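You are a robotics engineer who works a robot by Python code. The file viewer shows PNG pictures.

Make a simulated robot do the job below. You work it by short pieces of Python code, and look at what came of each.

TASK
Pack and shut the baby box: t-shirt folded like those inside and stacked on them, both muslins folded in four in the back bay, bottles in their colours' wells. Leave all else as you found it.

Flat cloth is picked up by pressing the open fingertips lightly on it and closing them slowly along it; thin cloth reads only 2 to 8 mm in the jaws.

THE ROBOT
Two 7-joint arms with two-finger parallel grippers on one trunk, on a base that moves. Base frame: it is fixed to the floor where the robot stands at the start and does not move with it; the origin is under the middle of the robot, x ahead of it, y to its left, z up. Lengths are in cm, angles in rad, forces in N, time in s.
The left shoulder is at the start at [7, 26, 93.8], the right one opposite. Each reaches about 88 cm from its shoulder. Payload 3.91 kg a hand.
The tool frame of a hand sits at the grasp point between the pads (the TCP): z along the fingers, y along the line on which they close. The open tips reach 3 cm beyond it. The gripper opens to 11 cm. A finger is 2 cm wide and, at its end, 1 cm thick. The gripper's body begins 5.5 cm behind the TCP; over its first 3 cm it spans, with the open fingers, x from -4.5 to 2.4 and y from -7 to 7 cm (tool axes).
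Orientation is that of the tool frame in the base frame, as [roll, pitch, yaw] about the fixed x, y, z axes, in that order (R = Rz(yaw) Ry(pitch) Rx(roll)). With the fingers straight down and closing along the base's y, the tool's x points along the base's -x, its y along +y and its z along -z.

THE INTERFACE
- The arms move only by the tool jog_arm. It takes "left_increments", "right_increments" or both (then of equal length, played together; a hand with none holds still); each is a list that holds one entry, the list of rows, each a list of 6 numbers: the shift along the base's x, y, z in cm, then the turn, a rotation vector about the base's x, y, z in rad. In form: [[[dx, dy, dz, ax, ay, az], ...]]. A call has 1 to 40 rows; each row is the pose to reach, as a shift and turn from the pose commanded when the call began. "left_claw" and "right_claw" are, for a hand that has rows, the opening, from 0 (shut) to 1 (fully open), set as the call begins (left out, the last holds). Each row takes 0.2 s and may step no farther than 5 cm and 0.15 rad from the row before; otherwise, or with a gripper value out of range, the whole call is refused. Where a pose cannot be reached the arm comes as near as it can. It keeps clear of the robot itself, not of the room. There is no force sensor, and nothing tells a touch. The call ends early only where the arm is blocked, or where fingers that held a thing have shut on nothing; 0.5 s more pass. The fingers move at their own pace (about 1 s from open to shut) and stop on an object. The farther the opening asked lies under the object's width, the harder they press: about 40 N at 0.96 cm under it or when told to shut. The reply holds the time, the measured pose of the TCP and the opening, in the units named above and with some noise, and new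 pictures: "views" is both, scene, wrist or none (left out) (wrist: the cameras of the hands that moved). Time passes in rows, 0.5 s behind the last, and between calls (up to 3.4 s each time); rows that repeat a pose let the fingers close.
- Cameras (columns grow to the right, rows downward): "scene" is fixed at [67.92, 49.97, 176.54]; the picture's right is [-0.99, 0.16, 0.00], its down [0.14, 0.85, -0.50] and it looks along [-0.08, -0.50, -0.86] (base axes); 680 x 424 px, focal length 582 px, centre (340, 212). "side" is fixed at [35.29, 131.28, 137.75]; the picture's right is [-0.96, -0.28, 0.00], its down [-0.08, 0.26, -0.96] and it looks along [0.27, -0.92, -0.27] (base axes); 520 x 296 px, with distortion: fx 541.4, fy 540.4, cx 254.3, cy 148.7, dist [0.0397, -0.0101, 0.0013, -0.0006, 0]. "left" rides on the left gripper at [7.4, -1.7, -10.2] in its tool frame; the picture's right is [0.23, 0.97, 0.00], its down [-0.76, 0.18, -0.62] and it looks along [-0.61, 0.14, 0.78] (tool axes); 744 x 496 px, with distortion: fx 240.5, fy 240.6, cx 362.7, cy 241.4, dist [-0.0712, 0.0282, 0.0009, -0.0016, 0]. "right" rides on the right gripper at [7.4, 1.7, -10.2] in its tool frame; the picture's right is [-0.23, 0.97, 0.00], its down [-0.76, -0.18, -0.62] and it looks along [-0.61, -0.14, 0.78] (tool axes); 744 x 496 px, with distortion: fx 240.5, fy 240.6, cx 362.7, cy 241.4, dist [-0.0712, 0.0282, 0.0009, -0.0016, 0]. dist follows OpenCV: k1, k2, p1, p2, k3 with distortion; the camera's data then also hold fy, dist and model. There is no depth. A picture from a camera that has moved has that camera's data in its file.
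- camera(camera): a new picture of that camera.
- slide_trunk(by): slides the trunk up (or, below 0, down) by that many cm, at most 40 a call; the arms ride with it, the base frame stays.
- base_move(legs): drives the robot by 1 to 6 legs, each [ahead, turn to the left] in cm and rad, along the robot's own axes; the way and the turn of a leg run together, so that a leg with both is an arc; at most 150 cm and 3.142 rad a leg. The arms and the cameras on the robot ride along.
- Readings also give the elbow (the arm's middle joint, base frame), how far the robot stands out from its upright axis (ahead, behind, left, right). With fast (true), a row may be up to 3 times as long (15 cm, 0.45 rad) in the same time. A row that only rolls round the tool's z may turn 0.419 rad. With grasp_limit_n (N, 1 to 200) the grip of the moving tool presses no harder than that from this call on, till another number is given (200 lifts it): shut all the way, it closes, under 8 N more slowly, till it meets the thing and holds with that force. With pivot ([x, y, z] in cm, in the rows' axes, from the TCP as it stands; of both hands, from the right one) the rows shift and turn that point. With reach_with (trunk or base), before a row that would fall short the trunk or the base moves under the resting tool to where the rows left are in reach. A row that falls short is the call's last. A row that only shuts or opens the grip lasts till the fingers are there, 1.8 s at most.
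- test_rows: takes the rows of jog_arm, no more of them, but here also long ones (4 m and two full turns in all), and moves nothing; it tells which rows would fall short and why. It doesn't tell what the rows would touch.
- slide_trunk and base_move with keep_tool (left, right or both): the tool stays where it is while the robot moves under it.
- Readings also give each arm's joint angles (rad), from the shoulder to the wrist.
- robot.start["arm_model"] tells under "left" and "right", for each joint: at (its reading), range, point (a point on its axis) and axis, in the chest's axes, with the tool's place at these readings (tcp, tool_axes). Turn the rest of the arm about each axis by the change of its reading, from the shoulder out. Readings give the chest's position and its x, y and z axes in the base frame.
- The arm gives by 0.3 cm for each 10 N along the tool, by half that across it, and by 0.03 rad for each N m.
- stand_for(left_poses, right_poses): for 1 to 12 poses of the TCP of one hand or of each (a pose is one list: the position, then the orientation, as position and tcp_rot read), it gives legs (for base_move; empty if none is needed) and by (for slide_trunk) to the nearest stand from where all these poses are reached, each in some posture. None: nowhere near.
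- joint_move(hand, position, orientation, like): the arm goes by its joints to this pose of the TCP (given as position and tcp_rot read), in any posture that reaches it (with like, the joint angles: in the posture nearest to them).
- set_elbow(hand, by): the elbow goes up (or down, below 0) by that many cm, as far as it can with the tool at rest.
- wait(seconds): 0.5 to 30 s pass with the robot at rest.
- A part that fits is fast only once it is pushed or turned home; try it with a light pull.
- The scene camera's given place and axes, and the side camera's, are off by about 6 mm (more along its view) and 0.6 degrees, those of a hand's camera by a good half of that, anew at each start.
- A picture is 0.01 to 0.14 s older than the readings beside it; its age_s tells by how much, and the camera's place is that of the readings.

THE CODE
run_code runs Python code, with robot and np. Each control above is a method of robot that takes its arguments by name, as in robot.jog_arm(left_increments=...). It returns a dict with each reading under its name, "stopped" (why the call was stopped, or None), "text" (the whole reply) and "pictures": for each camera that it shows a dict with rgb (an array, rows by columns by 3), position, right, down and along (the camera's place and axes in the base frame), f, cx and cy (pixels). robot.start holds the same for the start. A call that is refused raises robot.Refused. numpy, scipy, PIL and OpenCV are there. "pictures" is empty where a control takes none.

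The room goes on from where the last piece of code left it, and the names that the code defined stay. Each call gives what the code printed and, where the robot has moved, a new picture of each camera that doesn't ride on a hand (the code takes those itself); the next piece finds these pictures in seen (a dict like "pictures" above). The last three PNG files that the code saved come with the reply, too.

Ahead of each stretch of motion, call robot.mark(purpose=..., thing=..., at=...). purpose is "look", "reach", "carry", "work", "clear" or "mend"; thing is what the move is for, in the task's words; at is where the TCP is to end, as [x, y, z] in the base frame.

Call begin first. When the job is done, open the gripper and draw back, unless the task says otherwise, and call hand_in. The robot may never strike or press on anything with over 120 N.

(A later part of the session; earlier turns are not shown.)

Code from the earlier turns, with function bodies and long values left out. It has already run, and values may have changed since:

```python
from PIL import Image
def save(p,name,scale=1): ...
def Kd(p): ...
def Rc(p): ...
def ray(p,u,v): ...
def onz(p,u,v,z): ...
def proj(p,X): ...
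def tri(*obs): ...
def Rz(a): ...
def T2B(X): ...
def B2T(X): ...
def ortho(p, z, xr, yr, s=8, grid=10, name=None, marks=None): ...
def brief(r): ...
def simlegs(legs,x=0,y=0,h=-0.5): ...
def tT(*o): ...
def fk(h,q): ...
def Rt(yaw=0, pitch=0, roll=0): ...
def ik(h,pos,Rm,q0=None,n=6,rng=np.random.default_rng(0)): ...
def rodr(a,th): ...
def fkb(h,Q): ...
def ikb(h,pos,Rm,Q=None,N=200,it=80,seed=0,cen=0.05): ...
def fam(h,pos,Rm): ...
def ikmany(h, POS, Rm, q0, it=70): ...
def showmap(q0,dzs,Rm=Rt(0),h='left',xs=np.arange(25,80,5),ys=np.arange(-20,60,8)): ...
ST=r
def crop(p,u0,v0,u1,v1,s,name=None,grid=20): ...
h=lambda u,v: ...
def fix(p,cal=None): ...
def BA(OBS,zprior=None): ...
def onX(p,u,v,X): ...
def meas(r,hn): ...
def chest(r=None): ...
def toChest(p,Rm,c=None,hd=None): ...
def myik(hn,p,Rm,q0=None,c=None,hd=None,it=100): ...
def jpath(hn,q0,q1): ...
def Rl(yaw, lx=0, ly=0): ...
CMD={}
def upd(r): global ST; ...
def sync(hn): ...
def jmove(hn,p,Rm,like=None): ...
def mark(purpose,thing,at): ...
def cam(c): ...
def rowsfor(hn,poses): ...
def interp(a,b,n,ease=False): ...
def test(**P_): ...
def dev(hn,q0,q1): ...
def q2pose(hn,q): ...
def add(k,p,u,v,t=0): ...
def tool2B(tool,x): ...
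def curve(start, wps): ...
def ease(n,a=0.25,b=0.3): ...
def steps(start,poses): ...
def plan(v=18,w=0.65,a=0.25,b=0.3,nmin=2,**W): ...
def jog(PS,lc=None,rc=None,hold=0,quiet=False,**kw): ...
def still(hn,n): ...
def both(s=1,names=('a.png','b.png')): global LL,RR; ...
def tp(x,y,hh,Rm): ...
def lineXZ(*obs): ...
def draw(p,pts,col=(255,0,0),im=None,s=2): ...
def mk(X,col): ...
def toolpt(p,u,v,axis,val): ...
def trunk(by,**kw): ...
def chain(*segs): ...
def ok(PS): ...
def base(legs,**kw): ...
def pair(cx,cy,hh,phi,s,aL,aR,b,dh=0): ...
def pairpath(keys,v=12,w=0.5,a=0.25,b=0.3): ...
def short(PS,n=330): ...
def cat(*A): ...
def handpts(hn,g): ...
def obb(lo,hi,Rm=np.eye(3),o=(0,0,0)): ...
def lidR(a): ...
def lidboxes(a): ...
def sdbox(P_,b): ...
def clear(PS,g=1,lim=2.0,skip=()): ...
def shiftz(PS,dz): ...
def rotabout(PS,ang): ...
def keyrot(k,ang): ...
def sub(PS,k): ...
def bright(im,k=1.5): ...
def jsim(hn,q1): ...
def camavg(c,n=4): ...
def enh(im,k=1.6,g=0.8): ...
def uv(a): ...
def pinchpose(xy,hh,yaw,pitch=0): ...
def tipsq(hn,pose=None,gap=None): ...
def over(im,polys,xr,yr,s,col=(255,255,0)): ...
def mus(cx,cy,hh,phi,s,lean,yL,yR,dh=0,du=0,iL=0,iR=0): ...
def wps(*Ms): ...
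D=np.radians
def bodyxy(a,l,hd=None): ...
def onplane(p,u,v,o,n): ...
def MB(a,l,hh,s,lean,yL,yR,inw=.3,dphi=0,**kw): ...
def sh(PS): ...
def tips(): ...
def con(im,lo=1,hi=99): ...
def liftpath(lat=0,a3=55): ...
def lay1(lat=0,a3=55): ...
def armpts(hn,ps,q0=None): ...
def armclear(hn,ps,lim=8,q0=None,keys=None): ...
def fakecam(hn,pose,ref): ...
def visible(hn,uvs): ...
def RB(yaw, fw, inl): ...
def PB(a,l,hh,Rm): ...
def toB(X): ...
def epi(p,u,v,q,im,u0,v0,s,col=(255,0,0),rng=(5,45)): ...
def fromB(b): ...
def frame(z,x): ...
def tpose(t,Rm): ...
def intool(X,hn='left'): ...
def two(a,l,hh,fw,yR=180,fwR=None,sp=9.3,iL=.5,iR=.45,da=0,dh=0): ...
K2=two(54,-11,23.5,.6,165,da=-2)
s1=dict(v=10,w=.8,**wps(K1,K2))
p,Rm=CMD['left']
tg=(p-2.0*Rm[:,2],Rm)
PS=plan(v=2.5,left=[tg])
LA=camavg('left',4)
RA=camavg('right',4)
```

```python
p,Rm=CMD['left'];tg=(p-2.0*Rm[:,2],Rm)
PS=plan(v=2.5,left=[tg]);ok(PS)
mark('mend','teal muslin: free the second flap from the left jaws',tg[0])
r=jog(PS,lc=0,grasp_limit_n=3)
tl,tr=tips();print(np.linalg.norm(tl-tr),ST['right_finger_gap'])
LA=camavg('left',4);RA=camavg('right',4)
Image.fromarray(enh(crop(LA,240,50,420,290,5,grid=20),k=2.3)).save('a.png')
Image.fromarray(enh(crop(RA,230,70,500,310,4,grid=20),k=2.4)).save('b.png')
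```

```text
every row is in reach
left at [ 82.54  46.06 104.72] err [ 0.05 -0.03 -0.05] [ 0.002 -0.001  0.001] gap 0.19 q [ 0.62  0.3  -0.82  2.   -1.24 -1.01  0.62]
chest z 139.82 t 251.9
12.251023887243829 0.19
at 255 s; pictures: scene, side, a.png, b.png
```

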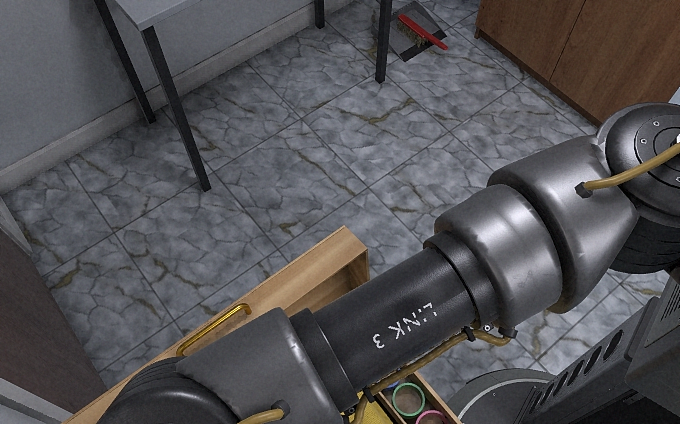

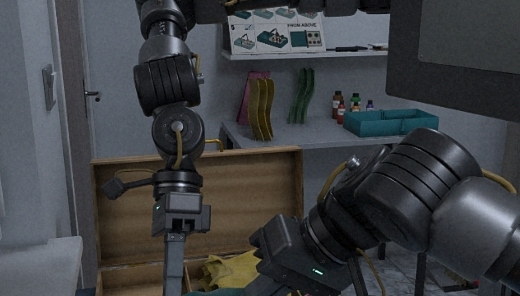

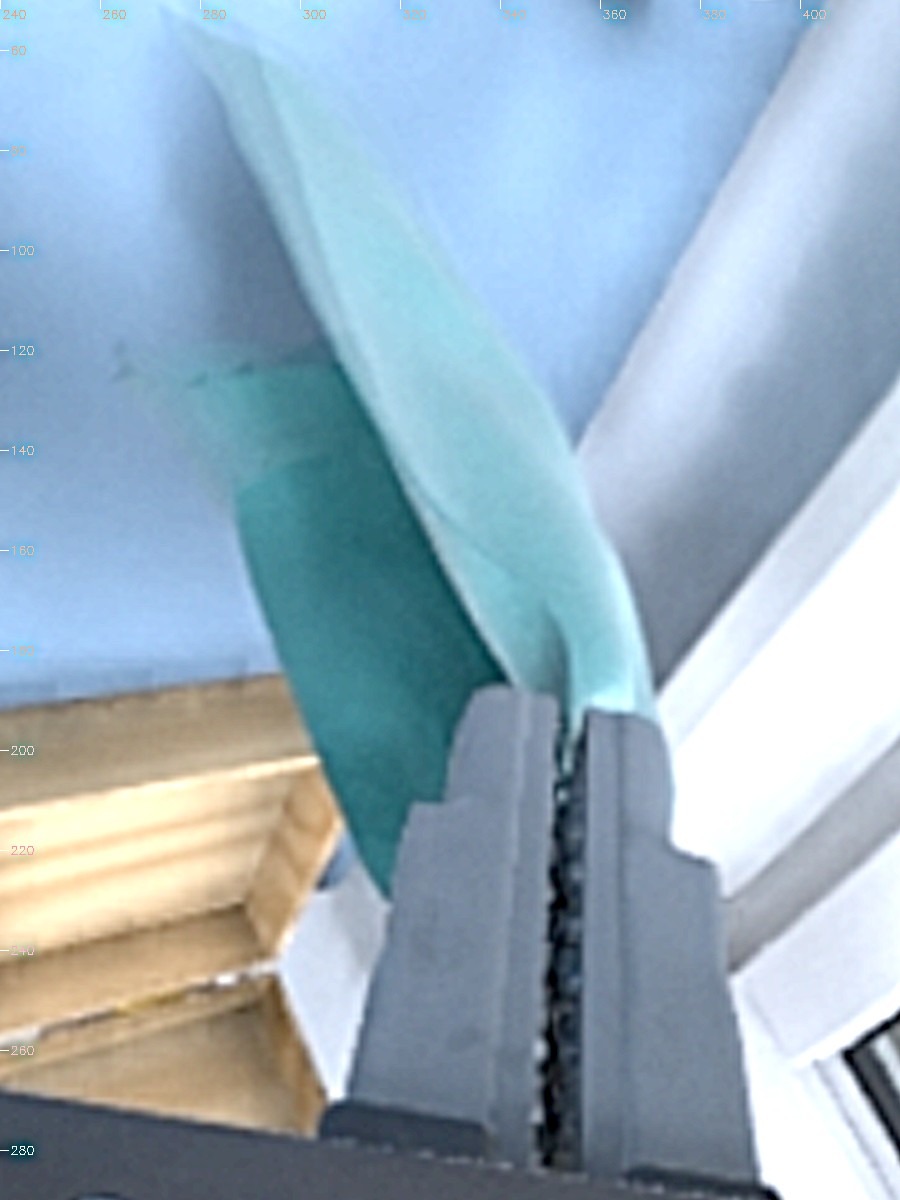

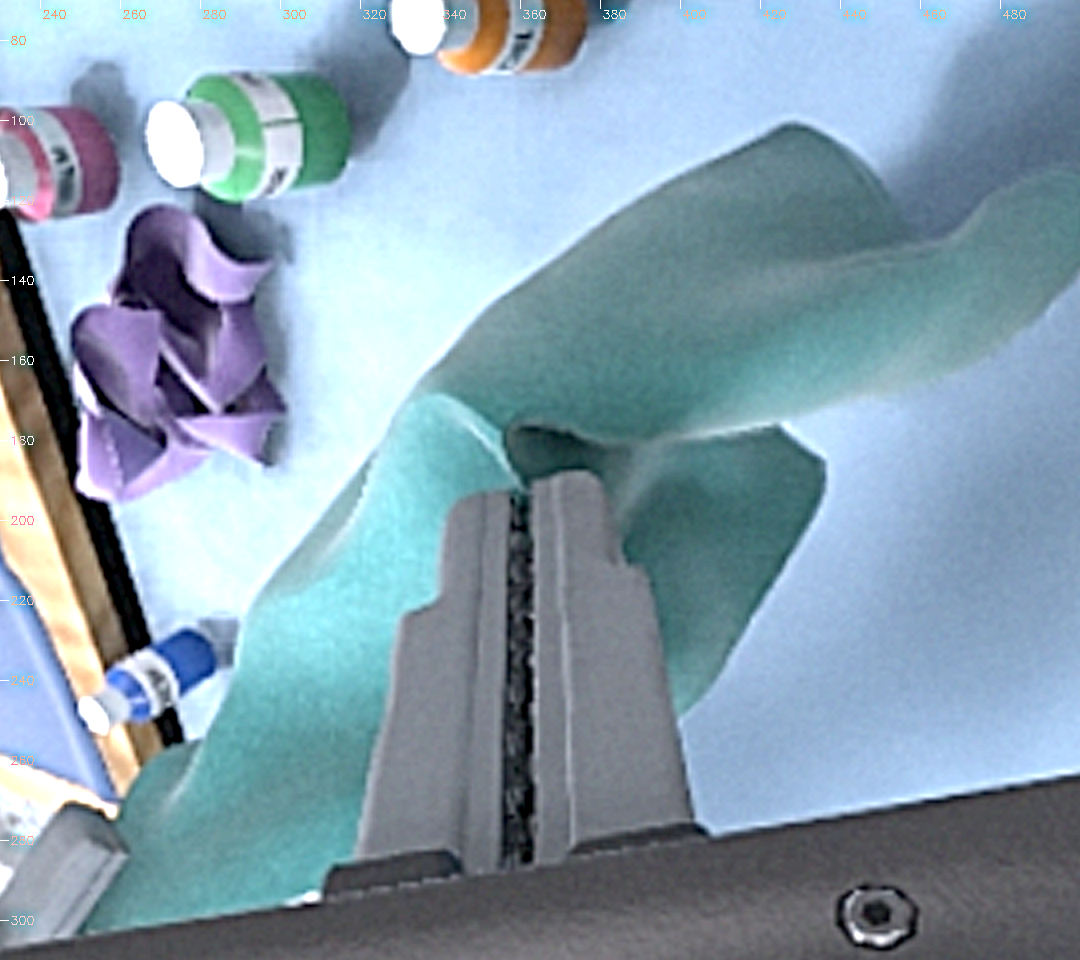

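```python
K3=two(47,-10.5,17.3,.65,172,da=-3,sp=11,dh=1.2)
K4=two(41,-8,11.5,.7,180,da=-3,sp=11.2,dh=.8)
K5=two(38.5,-2.5,6,.75,180,da=-3,fwR=.2,sp=11.3,dh=.5)
K6=two(37.5,3.5,1.6,.8,180,da=-3,fwR=.1,dh=.8,sp=11.3)
PS=plan(v=12,w=.6,**wps(K3,K4,K5,K6));ok(PS);clear(PS,.2)
print([round(float(np.linalg.norm((a[0]+3*a[1][:,2])-(b[0]+3*b[1][:,2]))),1) for a,b in zip(PS['left'],PS['right'])])
mark('mend','teal muslin: lay the other upper corner flat',K6['right'][0])
r=jog(PS,lc=0,rc=0,grasp_limit_n=20)
LA=cam('left');RA=cam('right')
save(LA,'a.png',2);save(RA,'b.png',2)
xr,yr=(60,98),(22,62)
Image.fromarray(np.hstack([enh(ortho(LA,76.4,xr,yr,s=18,grid=5),k=1.8),enh(ortho(RA,76.4,xr,yr,s=18,grid=5),k=1.8)])).save('c.png')
```

```text
every row is in reach
clear: {}
[12.2, 12.1, 11.9, 11.8, 11.6, 11.5, 11.4, 11.3, 11.4, 11.5, 11.5, 11.5, 11.4, 11.4, 11.4, 11.5, 11.5, 11.6, 11.7, 11.7, 11.7]
left at [62.98 55.36 80.46] err [0.01 0.03 0.03] [-0.001  0.006 -0.002] gap 0.19 q [-0.06  0.67 -1.13  1.72  0.3  -0.3  -0.68]
right at [71.54 43.36 80.46] err [ 0.01  0.08 -0.03] [ 0.002 -0.    -0.004] gap 0.19 q [ 0.97  0.16 -2.08  1.48 -0.39 -0.45 -0.55]
chest z 139.82 t 259.9
at 260 s; pictures: scene, side, a.png, b.png, c.png
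```

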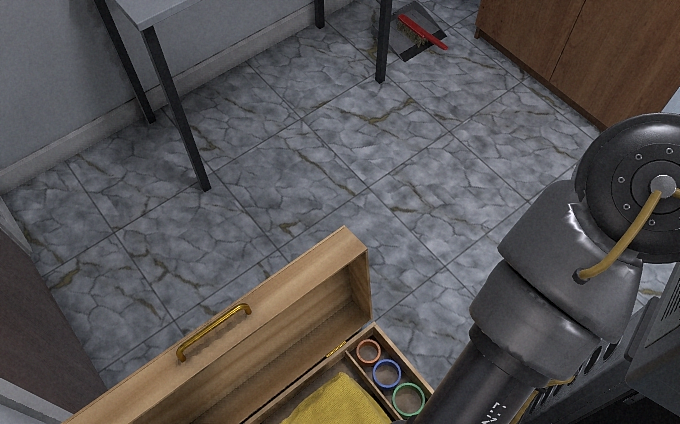

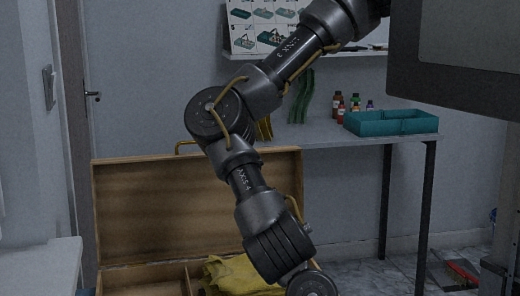

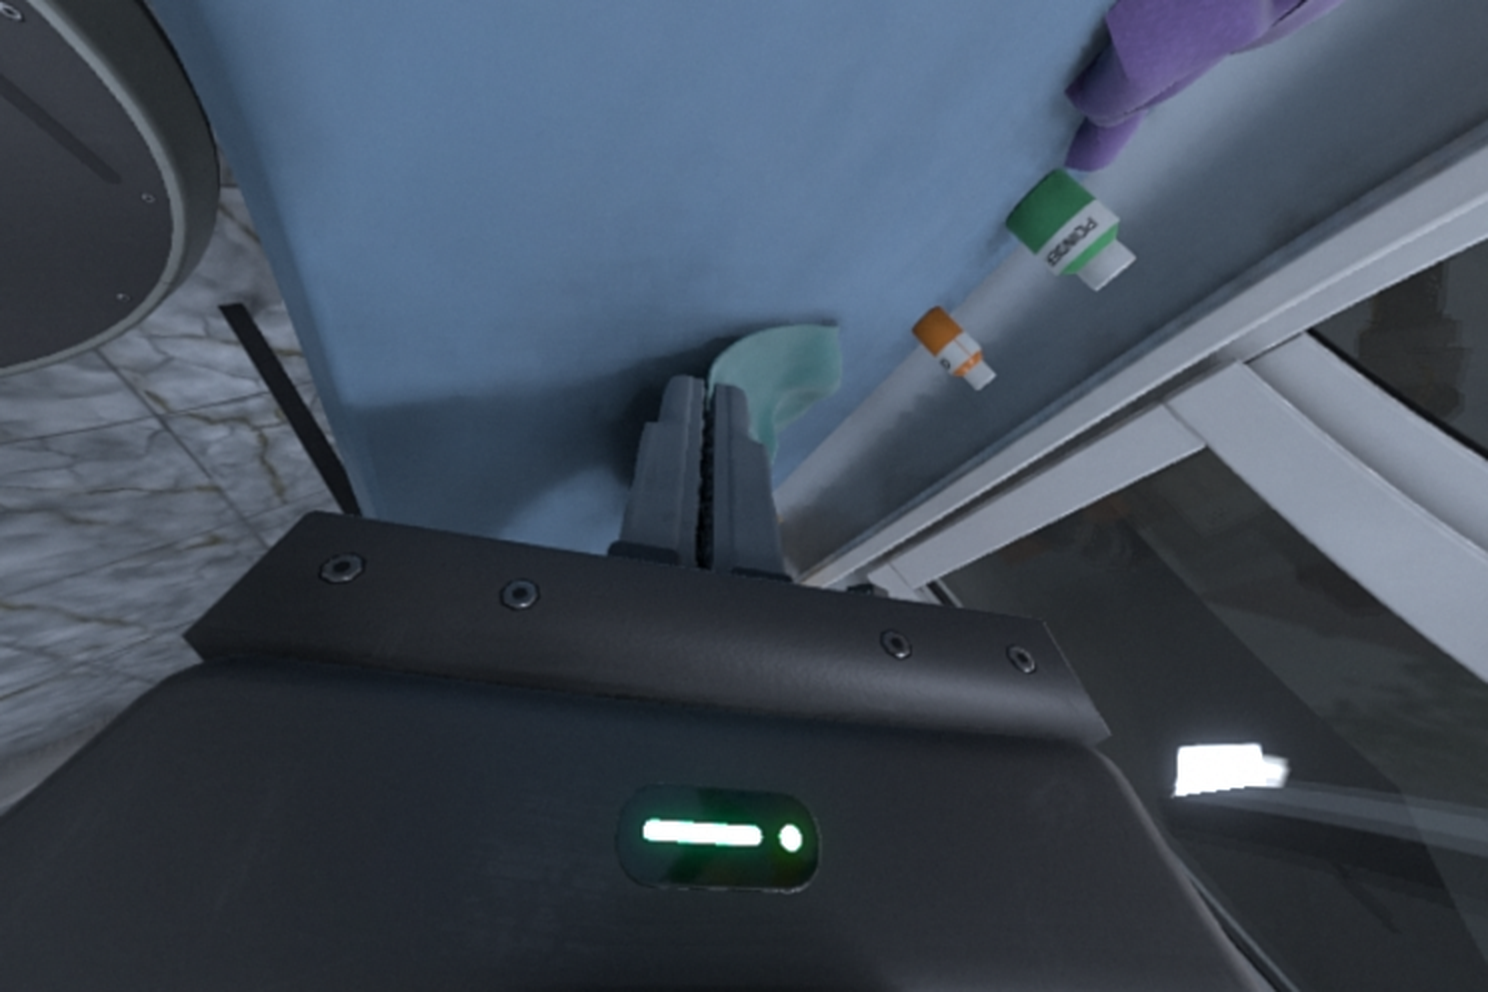

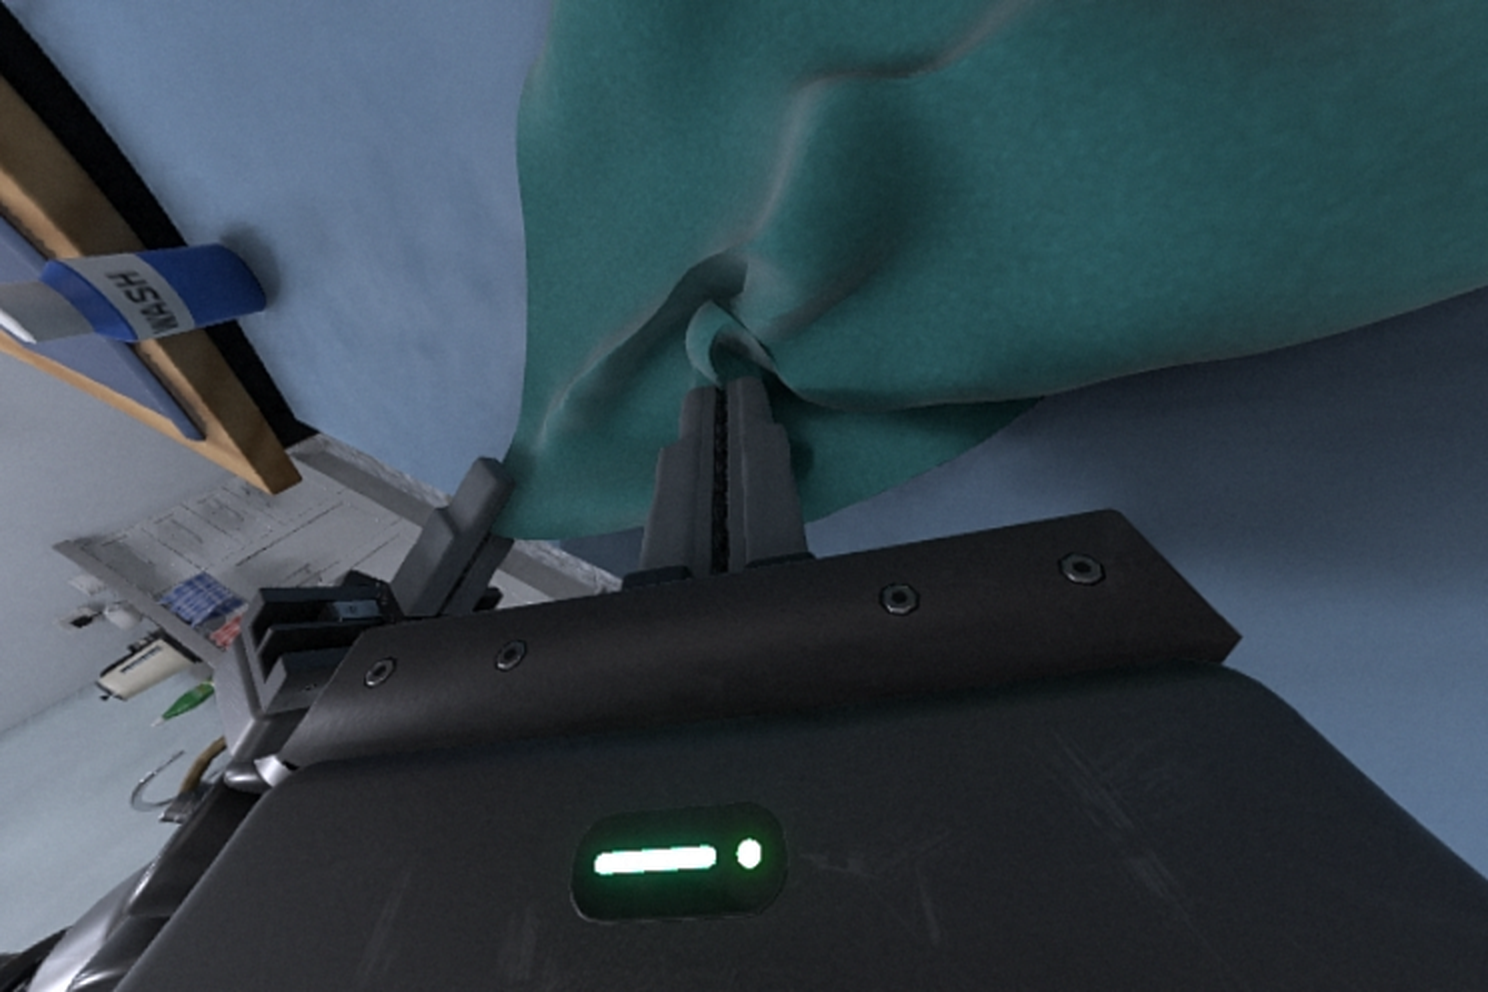

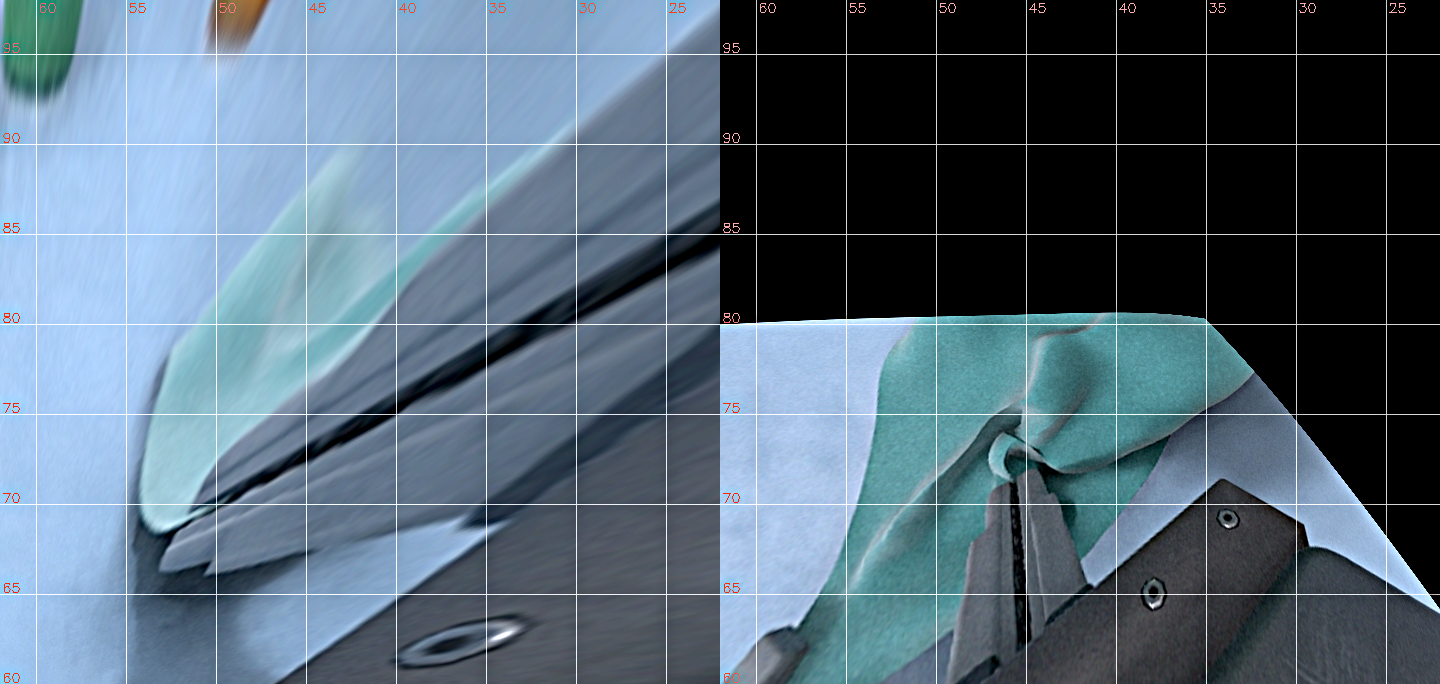

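```python
p,Rm=CMD['right']
tg=pinchpose((74,35.5),7,D(98),0.1)
PS=plan(v=12,w=.9,right=[(p+np.array([0,-1.5,4]),Rm),tg]);PS={'right':[CMD['right']]*2+PS['right']};ok(PS);clear({**PS,'left':[CMD['left']]*len(PS['right'])},{'left':.2,'right':3.4})
mark('mend','teal muslin: take the other upper corner',tg[0])
r=jog(PS,rc=3.4)
RA=camavg('right',3);save(RA,'b.png',2)
xr,yr=(60,98),(20,58)
Image.fromarray(enh(ortho(RA,76.4,xr,yr,s=24,grid=5),k=1.8)).save('c.png')
```

```text
every row is in reach
clear: {}
right at [73.98 35.24 86.24] err [-0.06  0.04 -0.04] [-0.004 -0.001  0.002] gap 3.39 q [ 0.91  0.24 -1.62  1.64 -1.26 -0.65  1.43]
chest z 139.83 t 264.9
at 265 s; pictures: scene, side, b.png, c.png
```

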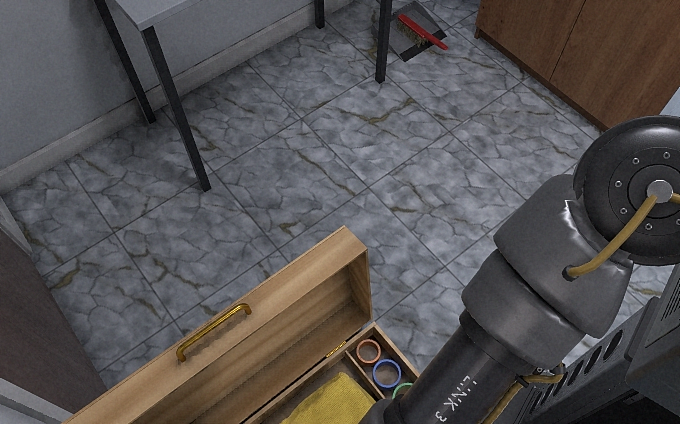

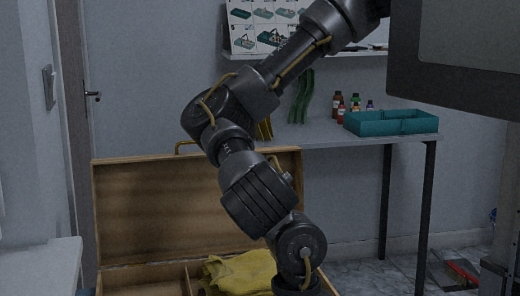

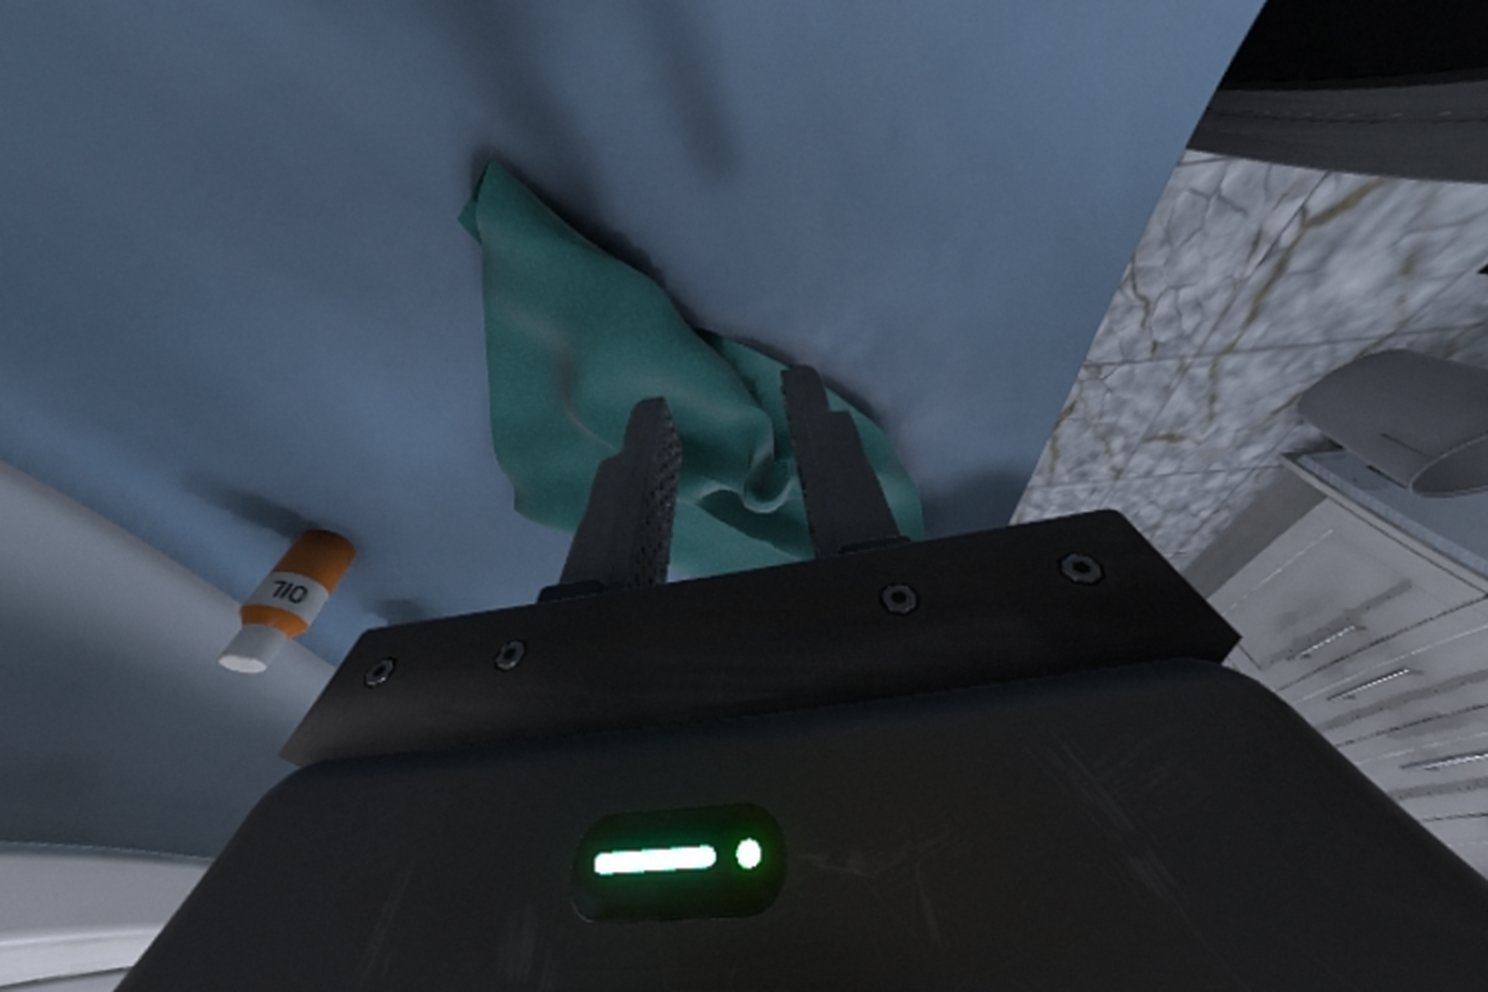

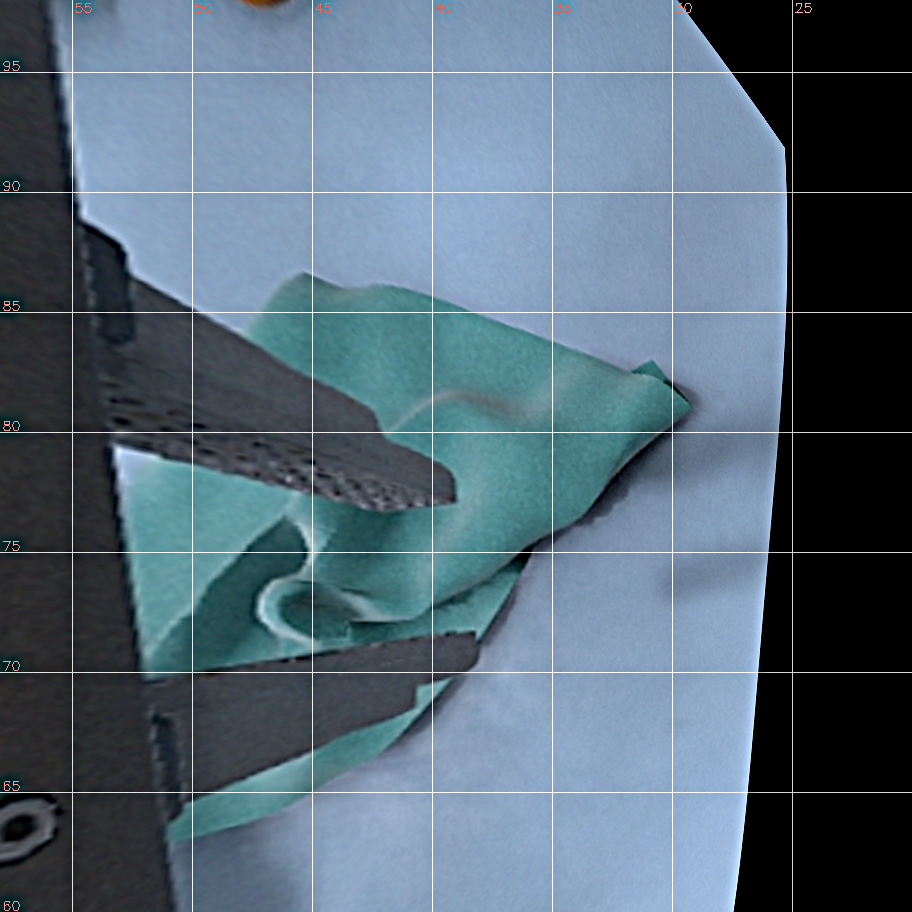

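```python
tg=pinchpose((84.0,44.6),4.5,D(192),0.0)
PS=plan(v=12,w=.9,right=[pinchpose((79.5,39.5),7,D(145),0.0),tg]);ok(PS);clear({**PS,'left':[CMD['left']]*len(PS['right'])},{'left':.2,'right':3.4},lim=4)
mark('mend','teal muslin: take the neighbouring corner',tg[0])
r=jog(PS,rc=3.3)
RA=camavg('right',6);Image.fromarray(enh(crop(RA,200,40,560,300,3.5,grid=20),k=2)).save('b.png')
xr,yr=(74,92),(36,54)
Image.fromarray(over(enh(ortho(RA,76.2,xr,yr,s=50,grid=2),k=1.8),tipsq('right'),xr,yr,50)).save('c.png')
```

```text
every row is in reach
clear: {('left', 'table'): (3.3, 1.0)}
right at [83.93 44.71 83.68] err [-0.07  0.11 -0.02] [-0.     0.003  0.003] gap 3.39 q [ 1.13 -0.16 -2.02  0.87 -1.02 -0.1  -0.39]
chest z 139.88 t 268.3
at 268 s; pictures: scene, side, b.png, c.png
```

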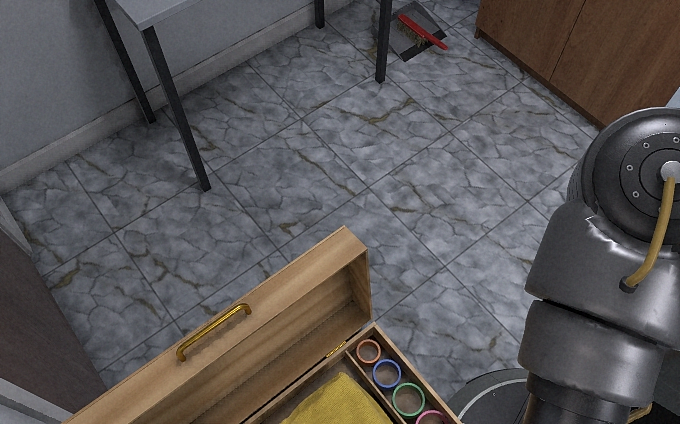

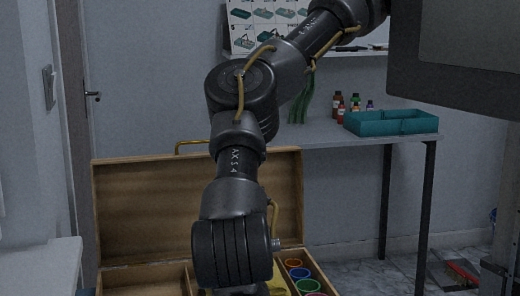

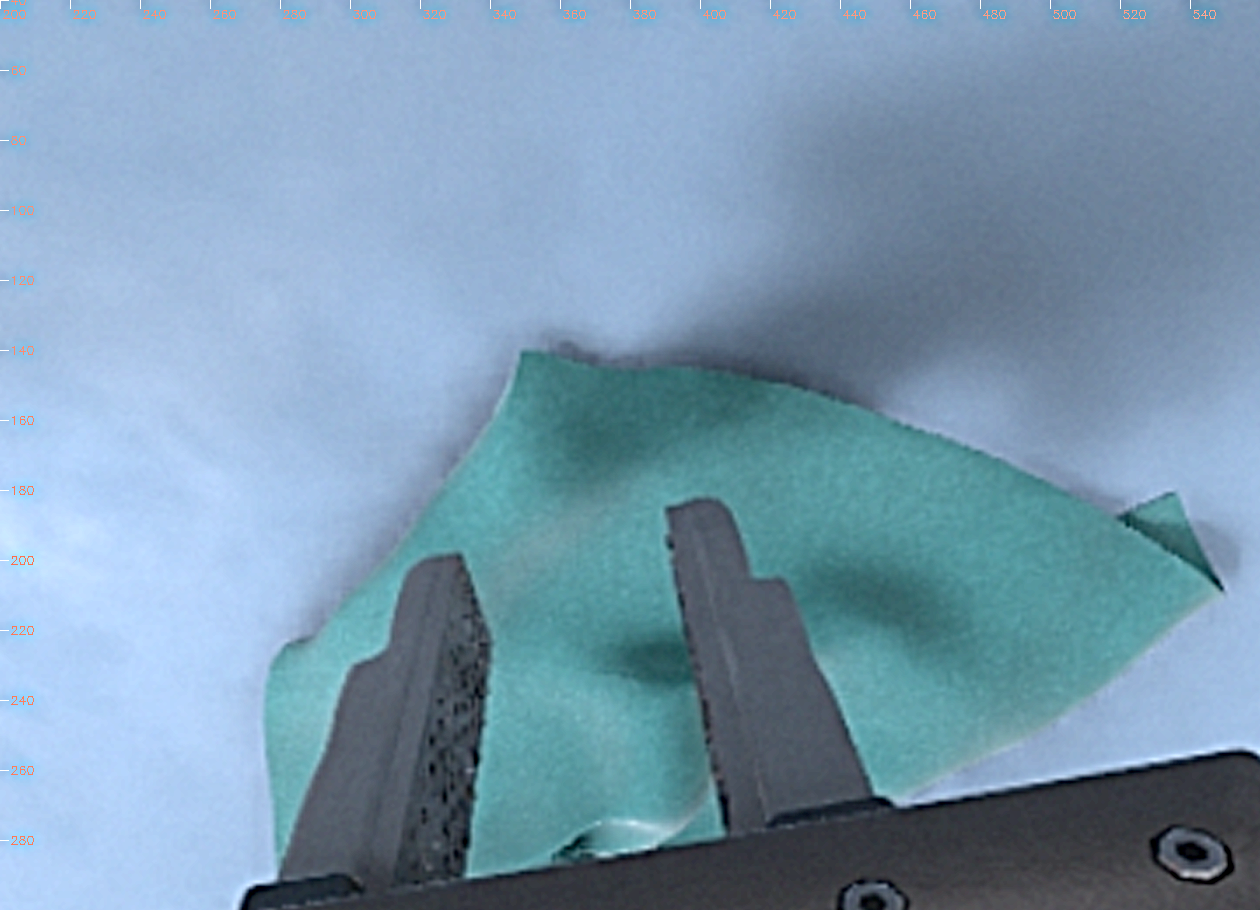

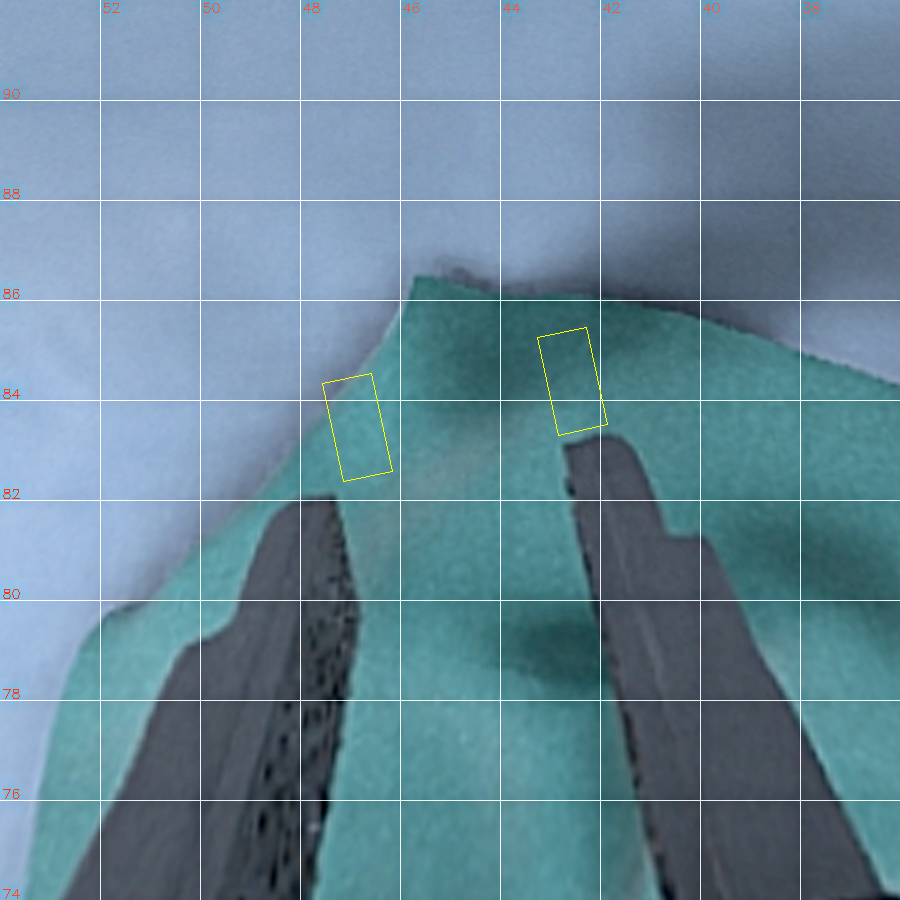

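```python
a0=pinchpose((69.7,40.6),2.5,D(53),0);a1=pinchpose((69.7,40.6),-0.2,D(53),0);a2=pinchpose((67.8,37.8),-0.2,D(30),0)
a3=pinchpose((69.0,34.5),4,D(55),0)
PS=chain(dict(v=16,w=1.0,right=[pinchpose((78,41),7.5,D(125),0),a0,a1]),dict(v=5,w=.35,right=[a2]),dict(v=8,w=.8,right=[pinchpose((67.9,37.5),1.8,D(32),0),a3]))
print(len(PS['right']),sh(PS));clear({**PS,'left':[CMD['left']]*len(PS['right'])},{'left':.2,'right':3.4},lim=3)
```

```text
37 OK
clear: {}
at 268 s; pictures: scene, side
```

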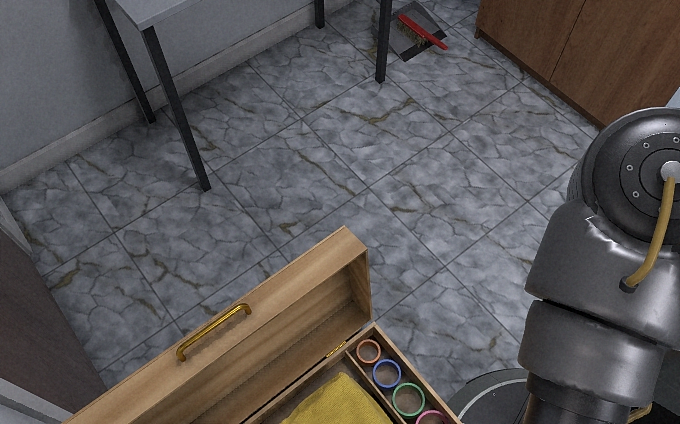

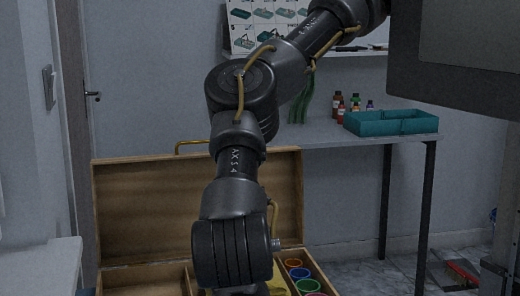

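```python
PS=plan(v=16,w=1.0,right=[pinchpose((78,41),7.5,D(125),0),pinchpose((69.7,40.4),3.5,D(53),0)]);ok(PS)
mark('mend','teal muslin: draw the covered corner out',a2[0])
r=jog(PS)
RA=camavg('right',4);Image.fromarray(enh(crop(RA,180,20,540,300,3.5,grid=20),k=2)).save('b.png')
xr,yr=(62,82),(28,48)
Image.fromarray(over(enh(ortho(RA,76.2,xr,yr,s=45,grid=2),k=1.8),tipsq('right'),xr,yr,45)).save('c.png')
```

```text
every row is in reach
right at [69.68 40.48 82.76] err [-0.02  0.08  0.06] [-0.002  0.004  0.005] gap 3.39 q [ 0.86  0.   -1.7   1.38 -1.29 -0.67  2.26]
chest z 139.77 t 273.1
at 273 s; pictures: scene, side, b.png, c.png
```

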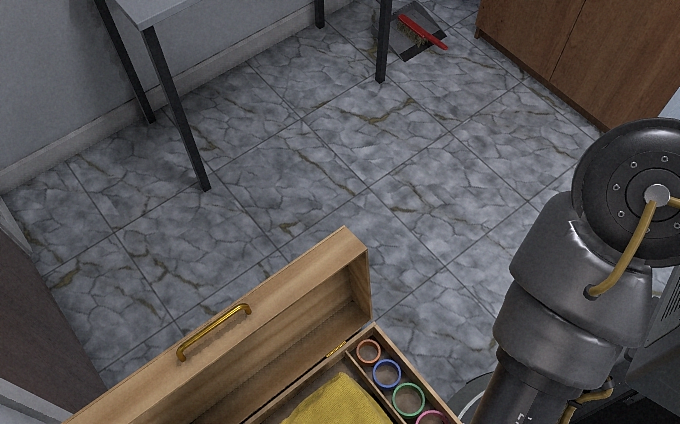

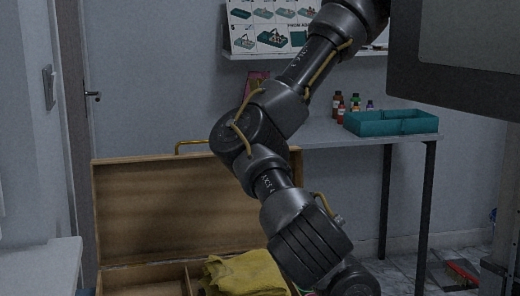

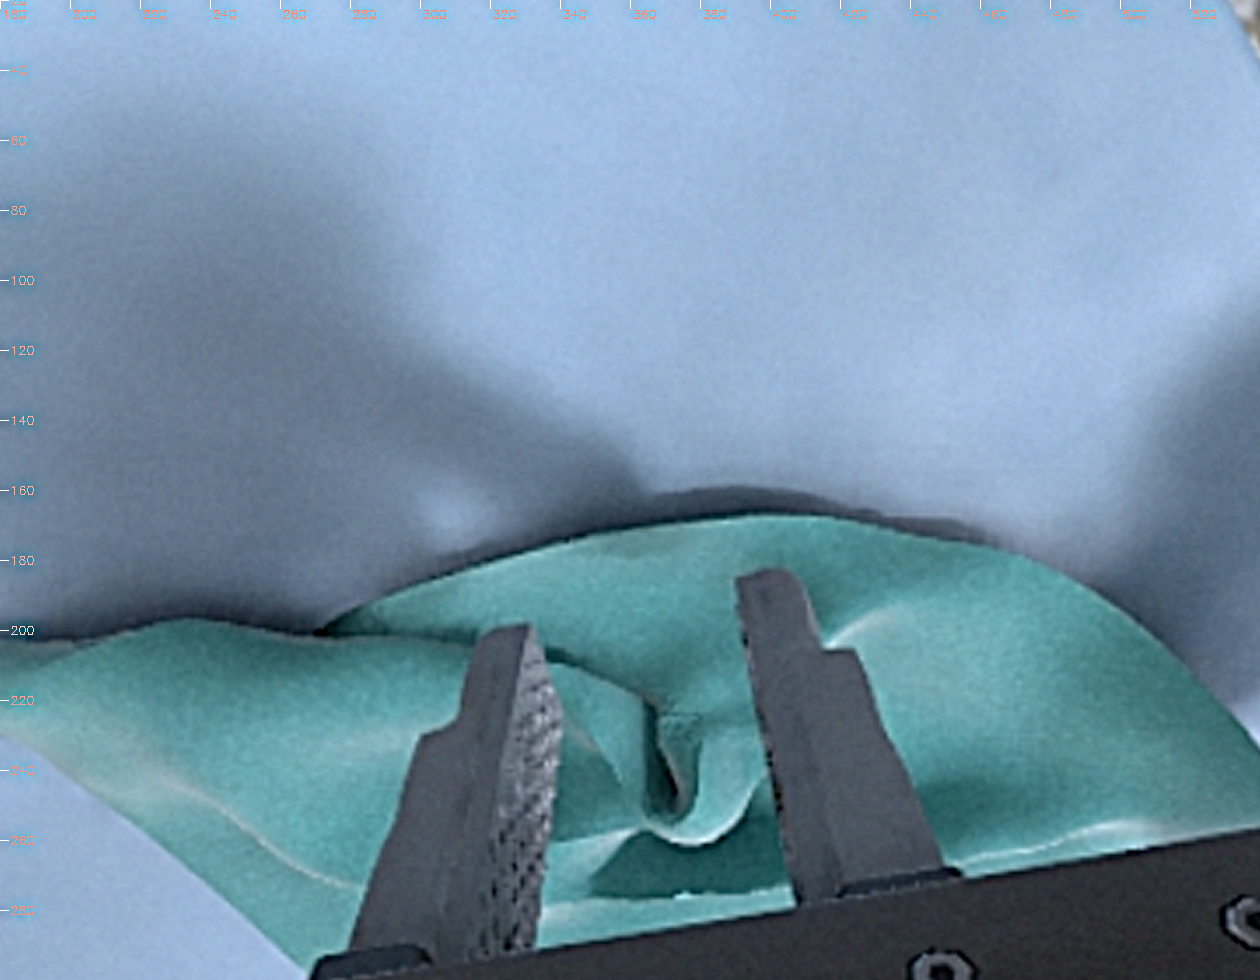

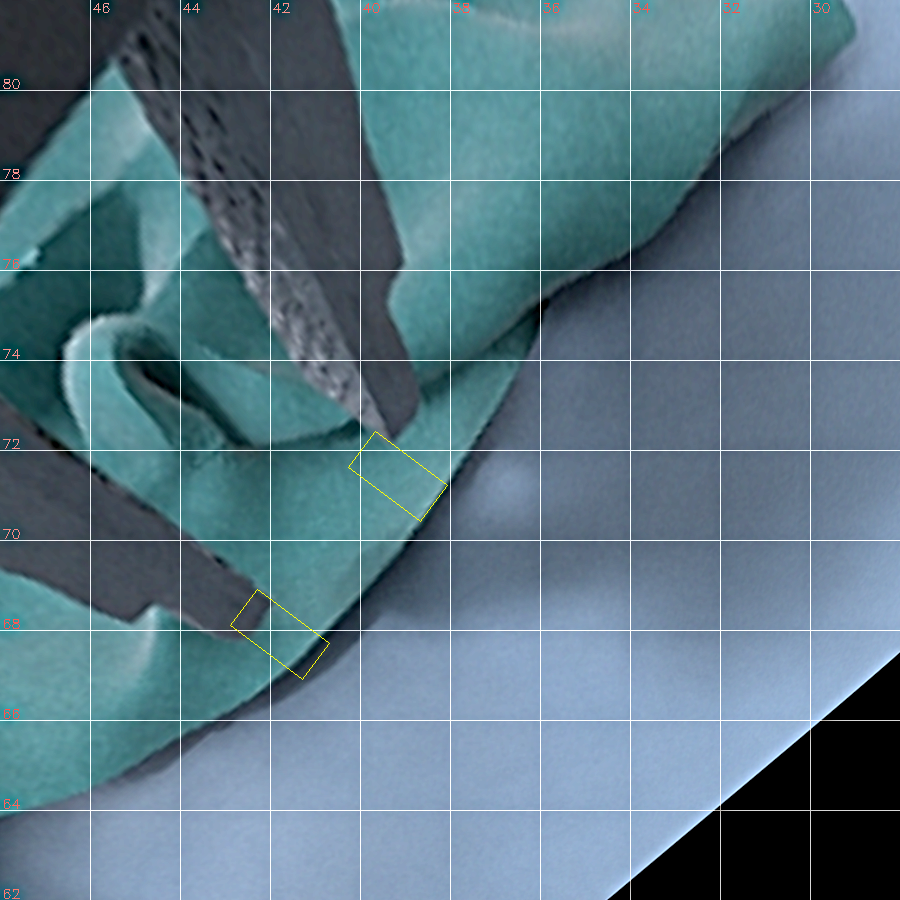

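```python
a1=pinchpose((69.55,40.3),-0.28,D(53),0);a2=pinchpose((67.7,37.6),-0.28,D(30),0)
PS=chain(dict(v=7,nmin=4,right=[a1]),dict(v=5,w=.35,right=[a2]),dict(v=8,w=.8,right=[pinchpose((67.8,37.3),1.8,D(32),0),pinchpose((70,34),4.5,D(55),0)]));ok(PS)
mark('mend','teal muslin: draw the covered corner out',a2[0])
r=jog(PS)
RA=camavg('right',4);Image.fromarray(enh(crop(RA,180,20,540,300,3.5,grid=20),k=2)).save('b.png')
xr,yr=(62,86),(24,48)
Image.fromarray(over(enh(ortho(RA,76.2,xr,yr,s=40,grid=2),k=1.8),tipsq('right'),xr,yr,40)).save('c.png')
```

```text
every row is in reach
right at [69.92 34.08 83.72] err [-0.08  0.08  0.02] [0.003 0.    0.001] gap 3.3 q [ 0.93  0.15 -1.82  1.63 -1.24 -0.65  2.35]
chest z 139.82 t 277.2
at 277 s; pictures: scene, side, b.png, c.png
```

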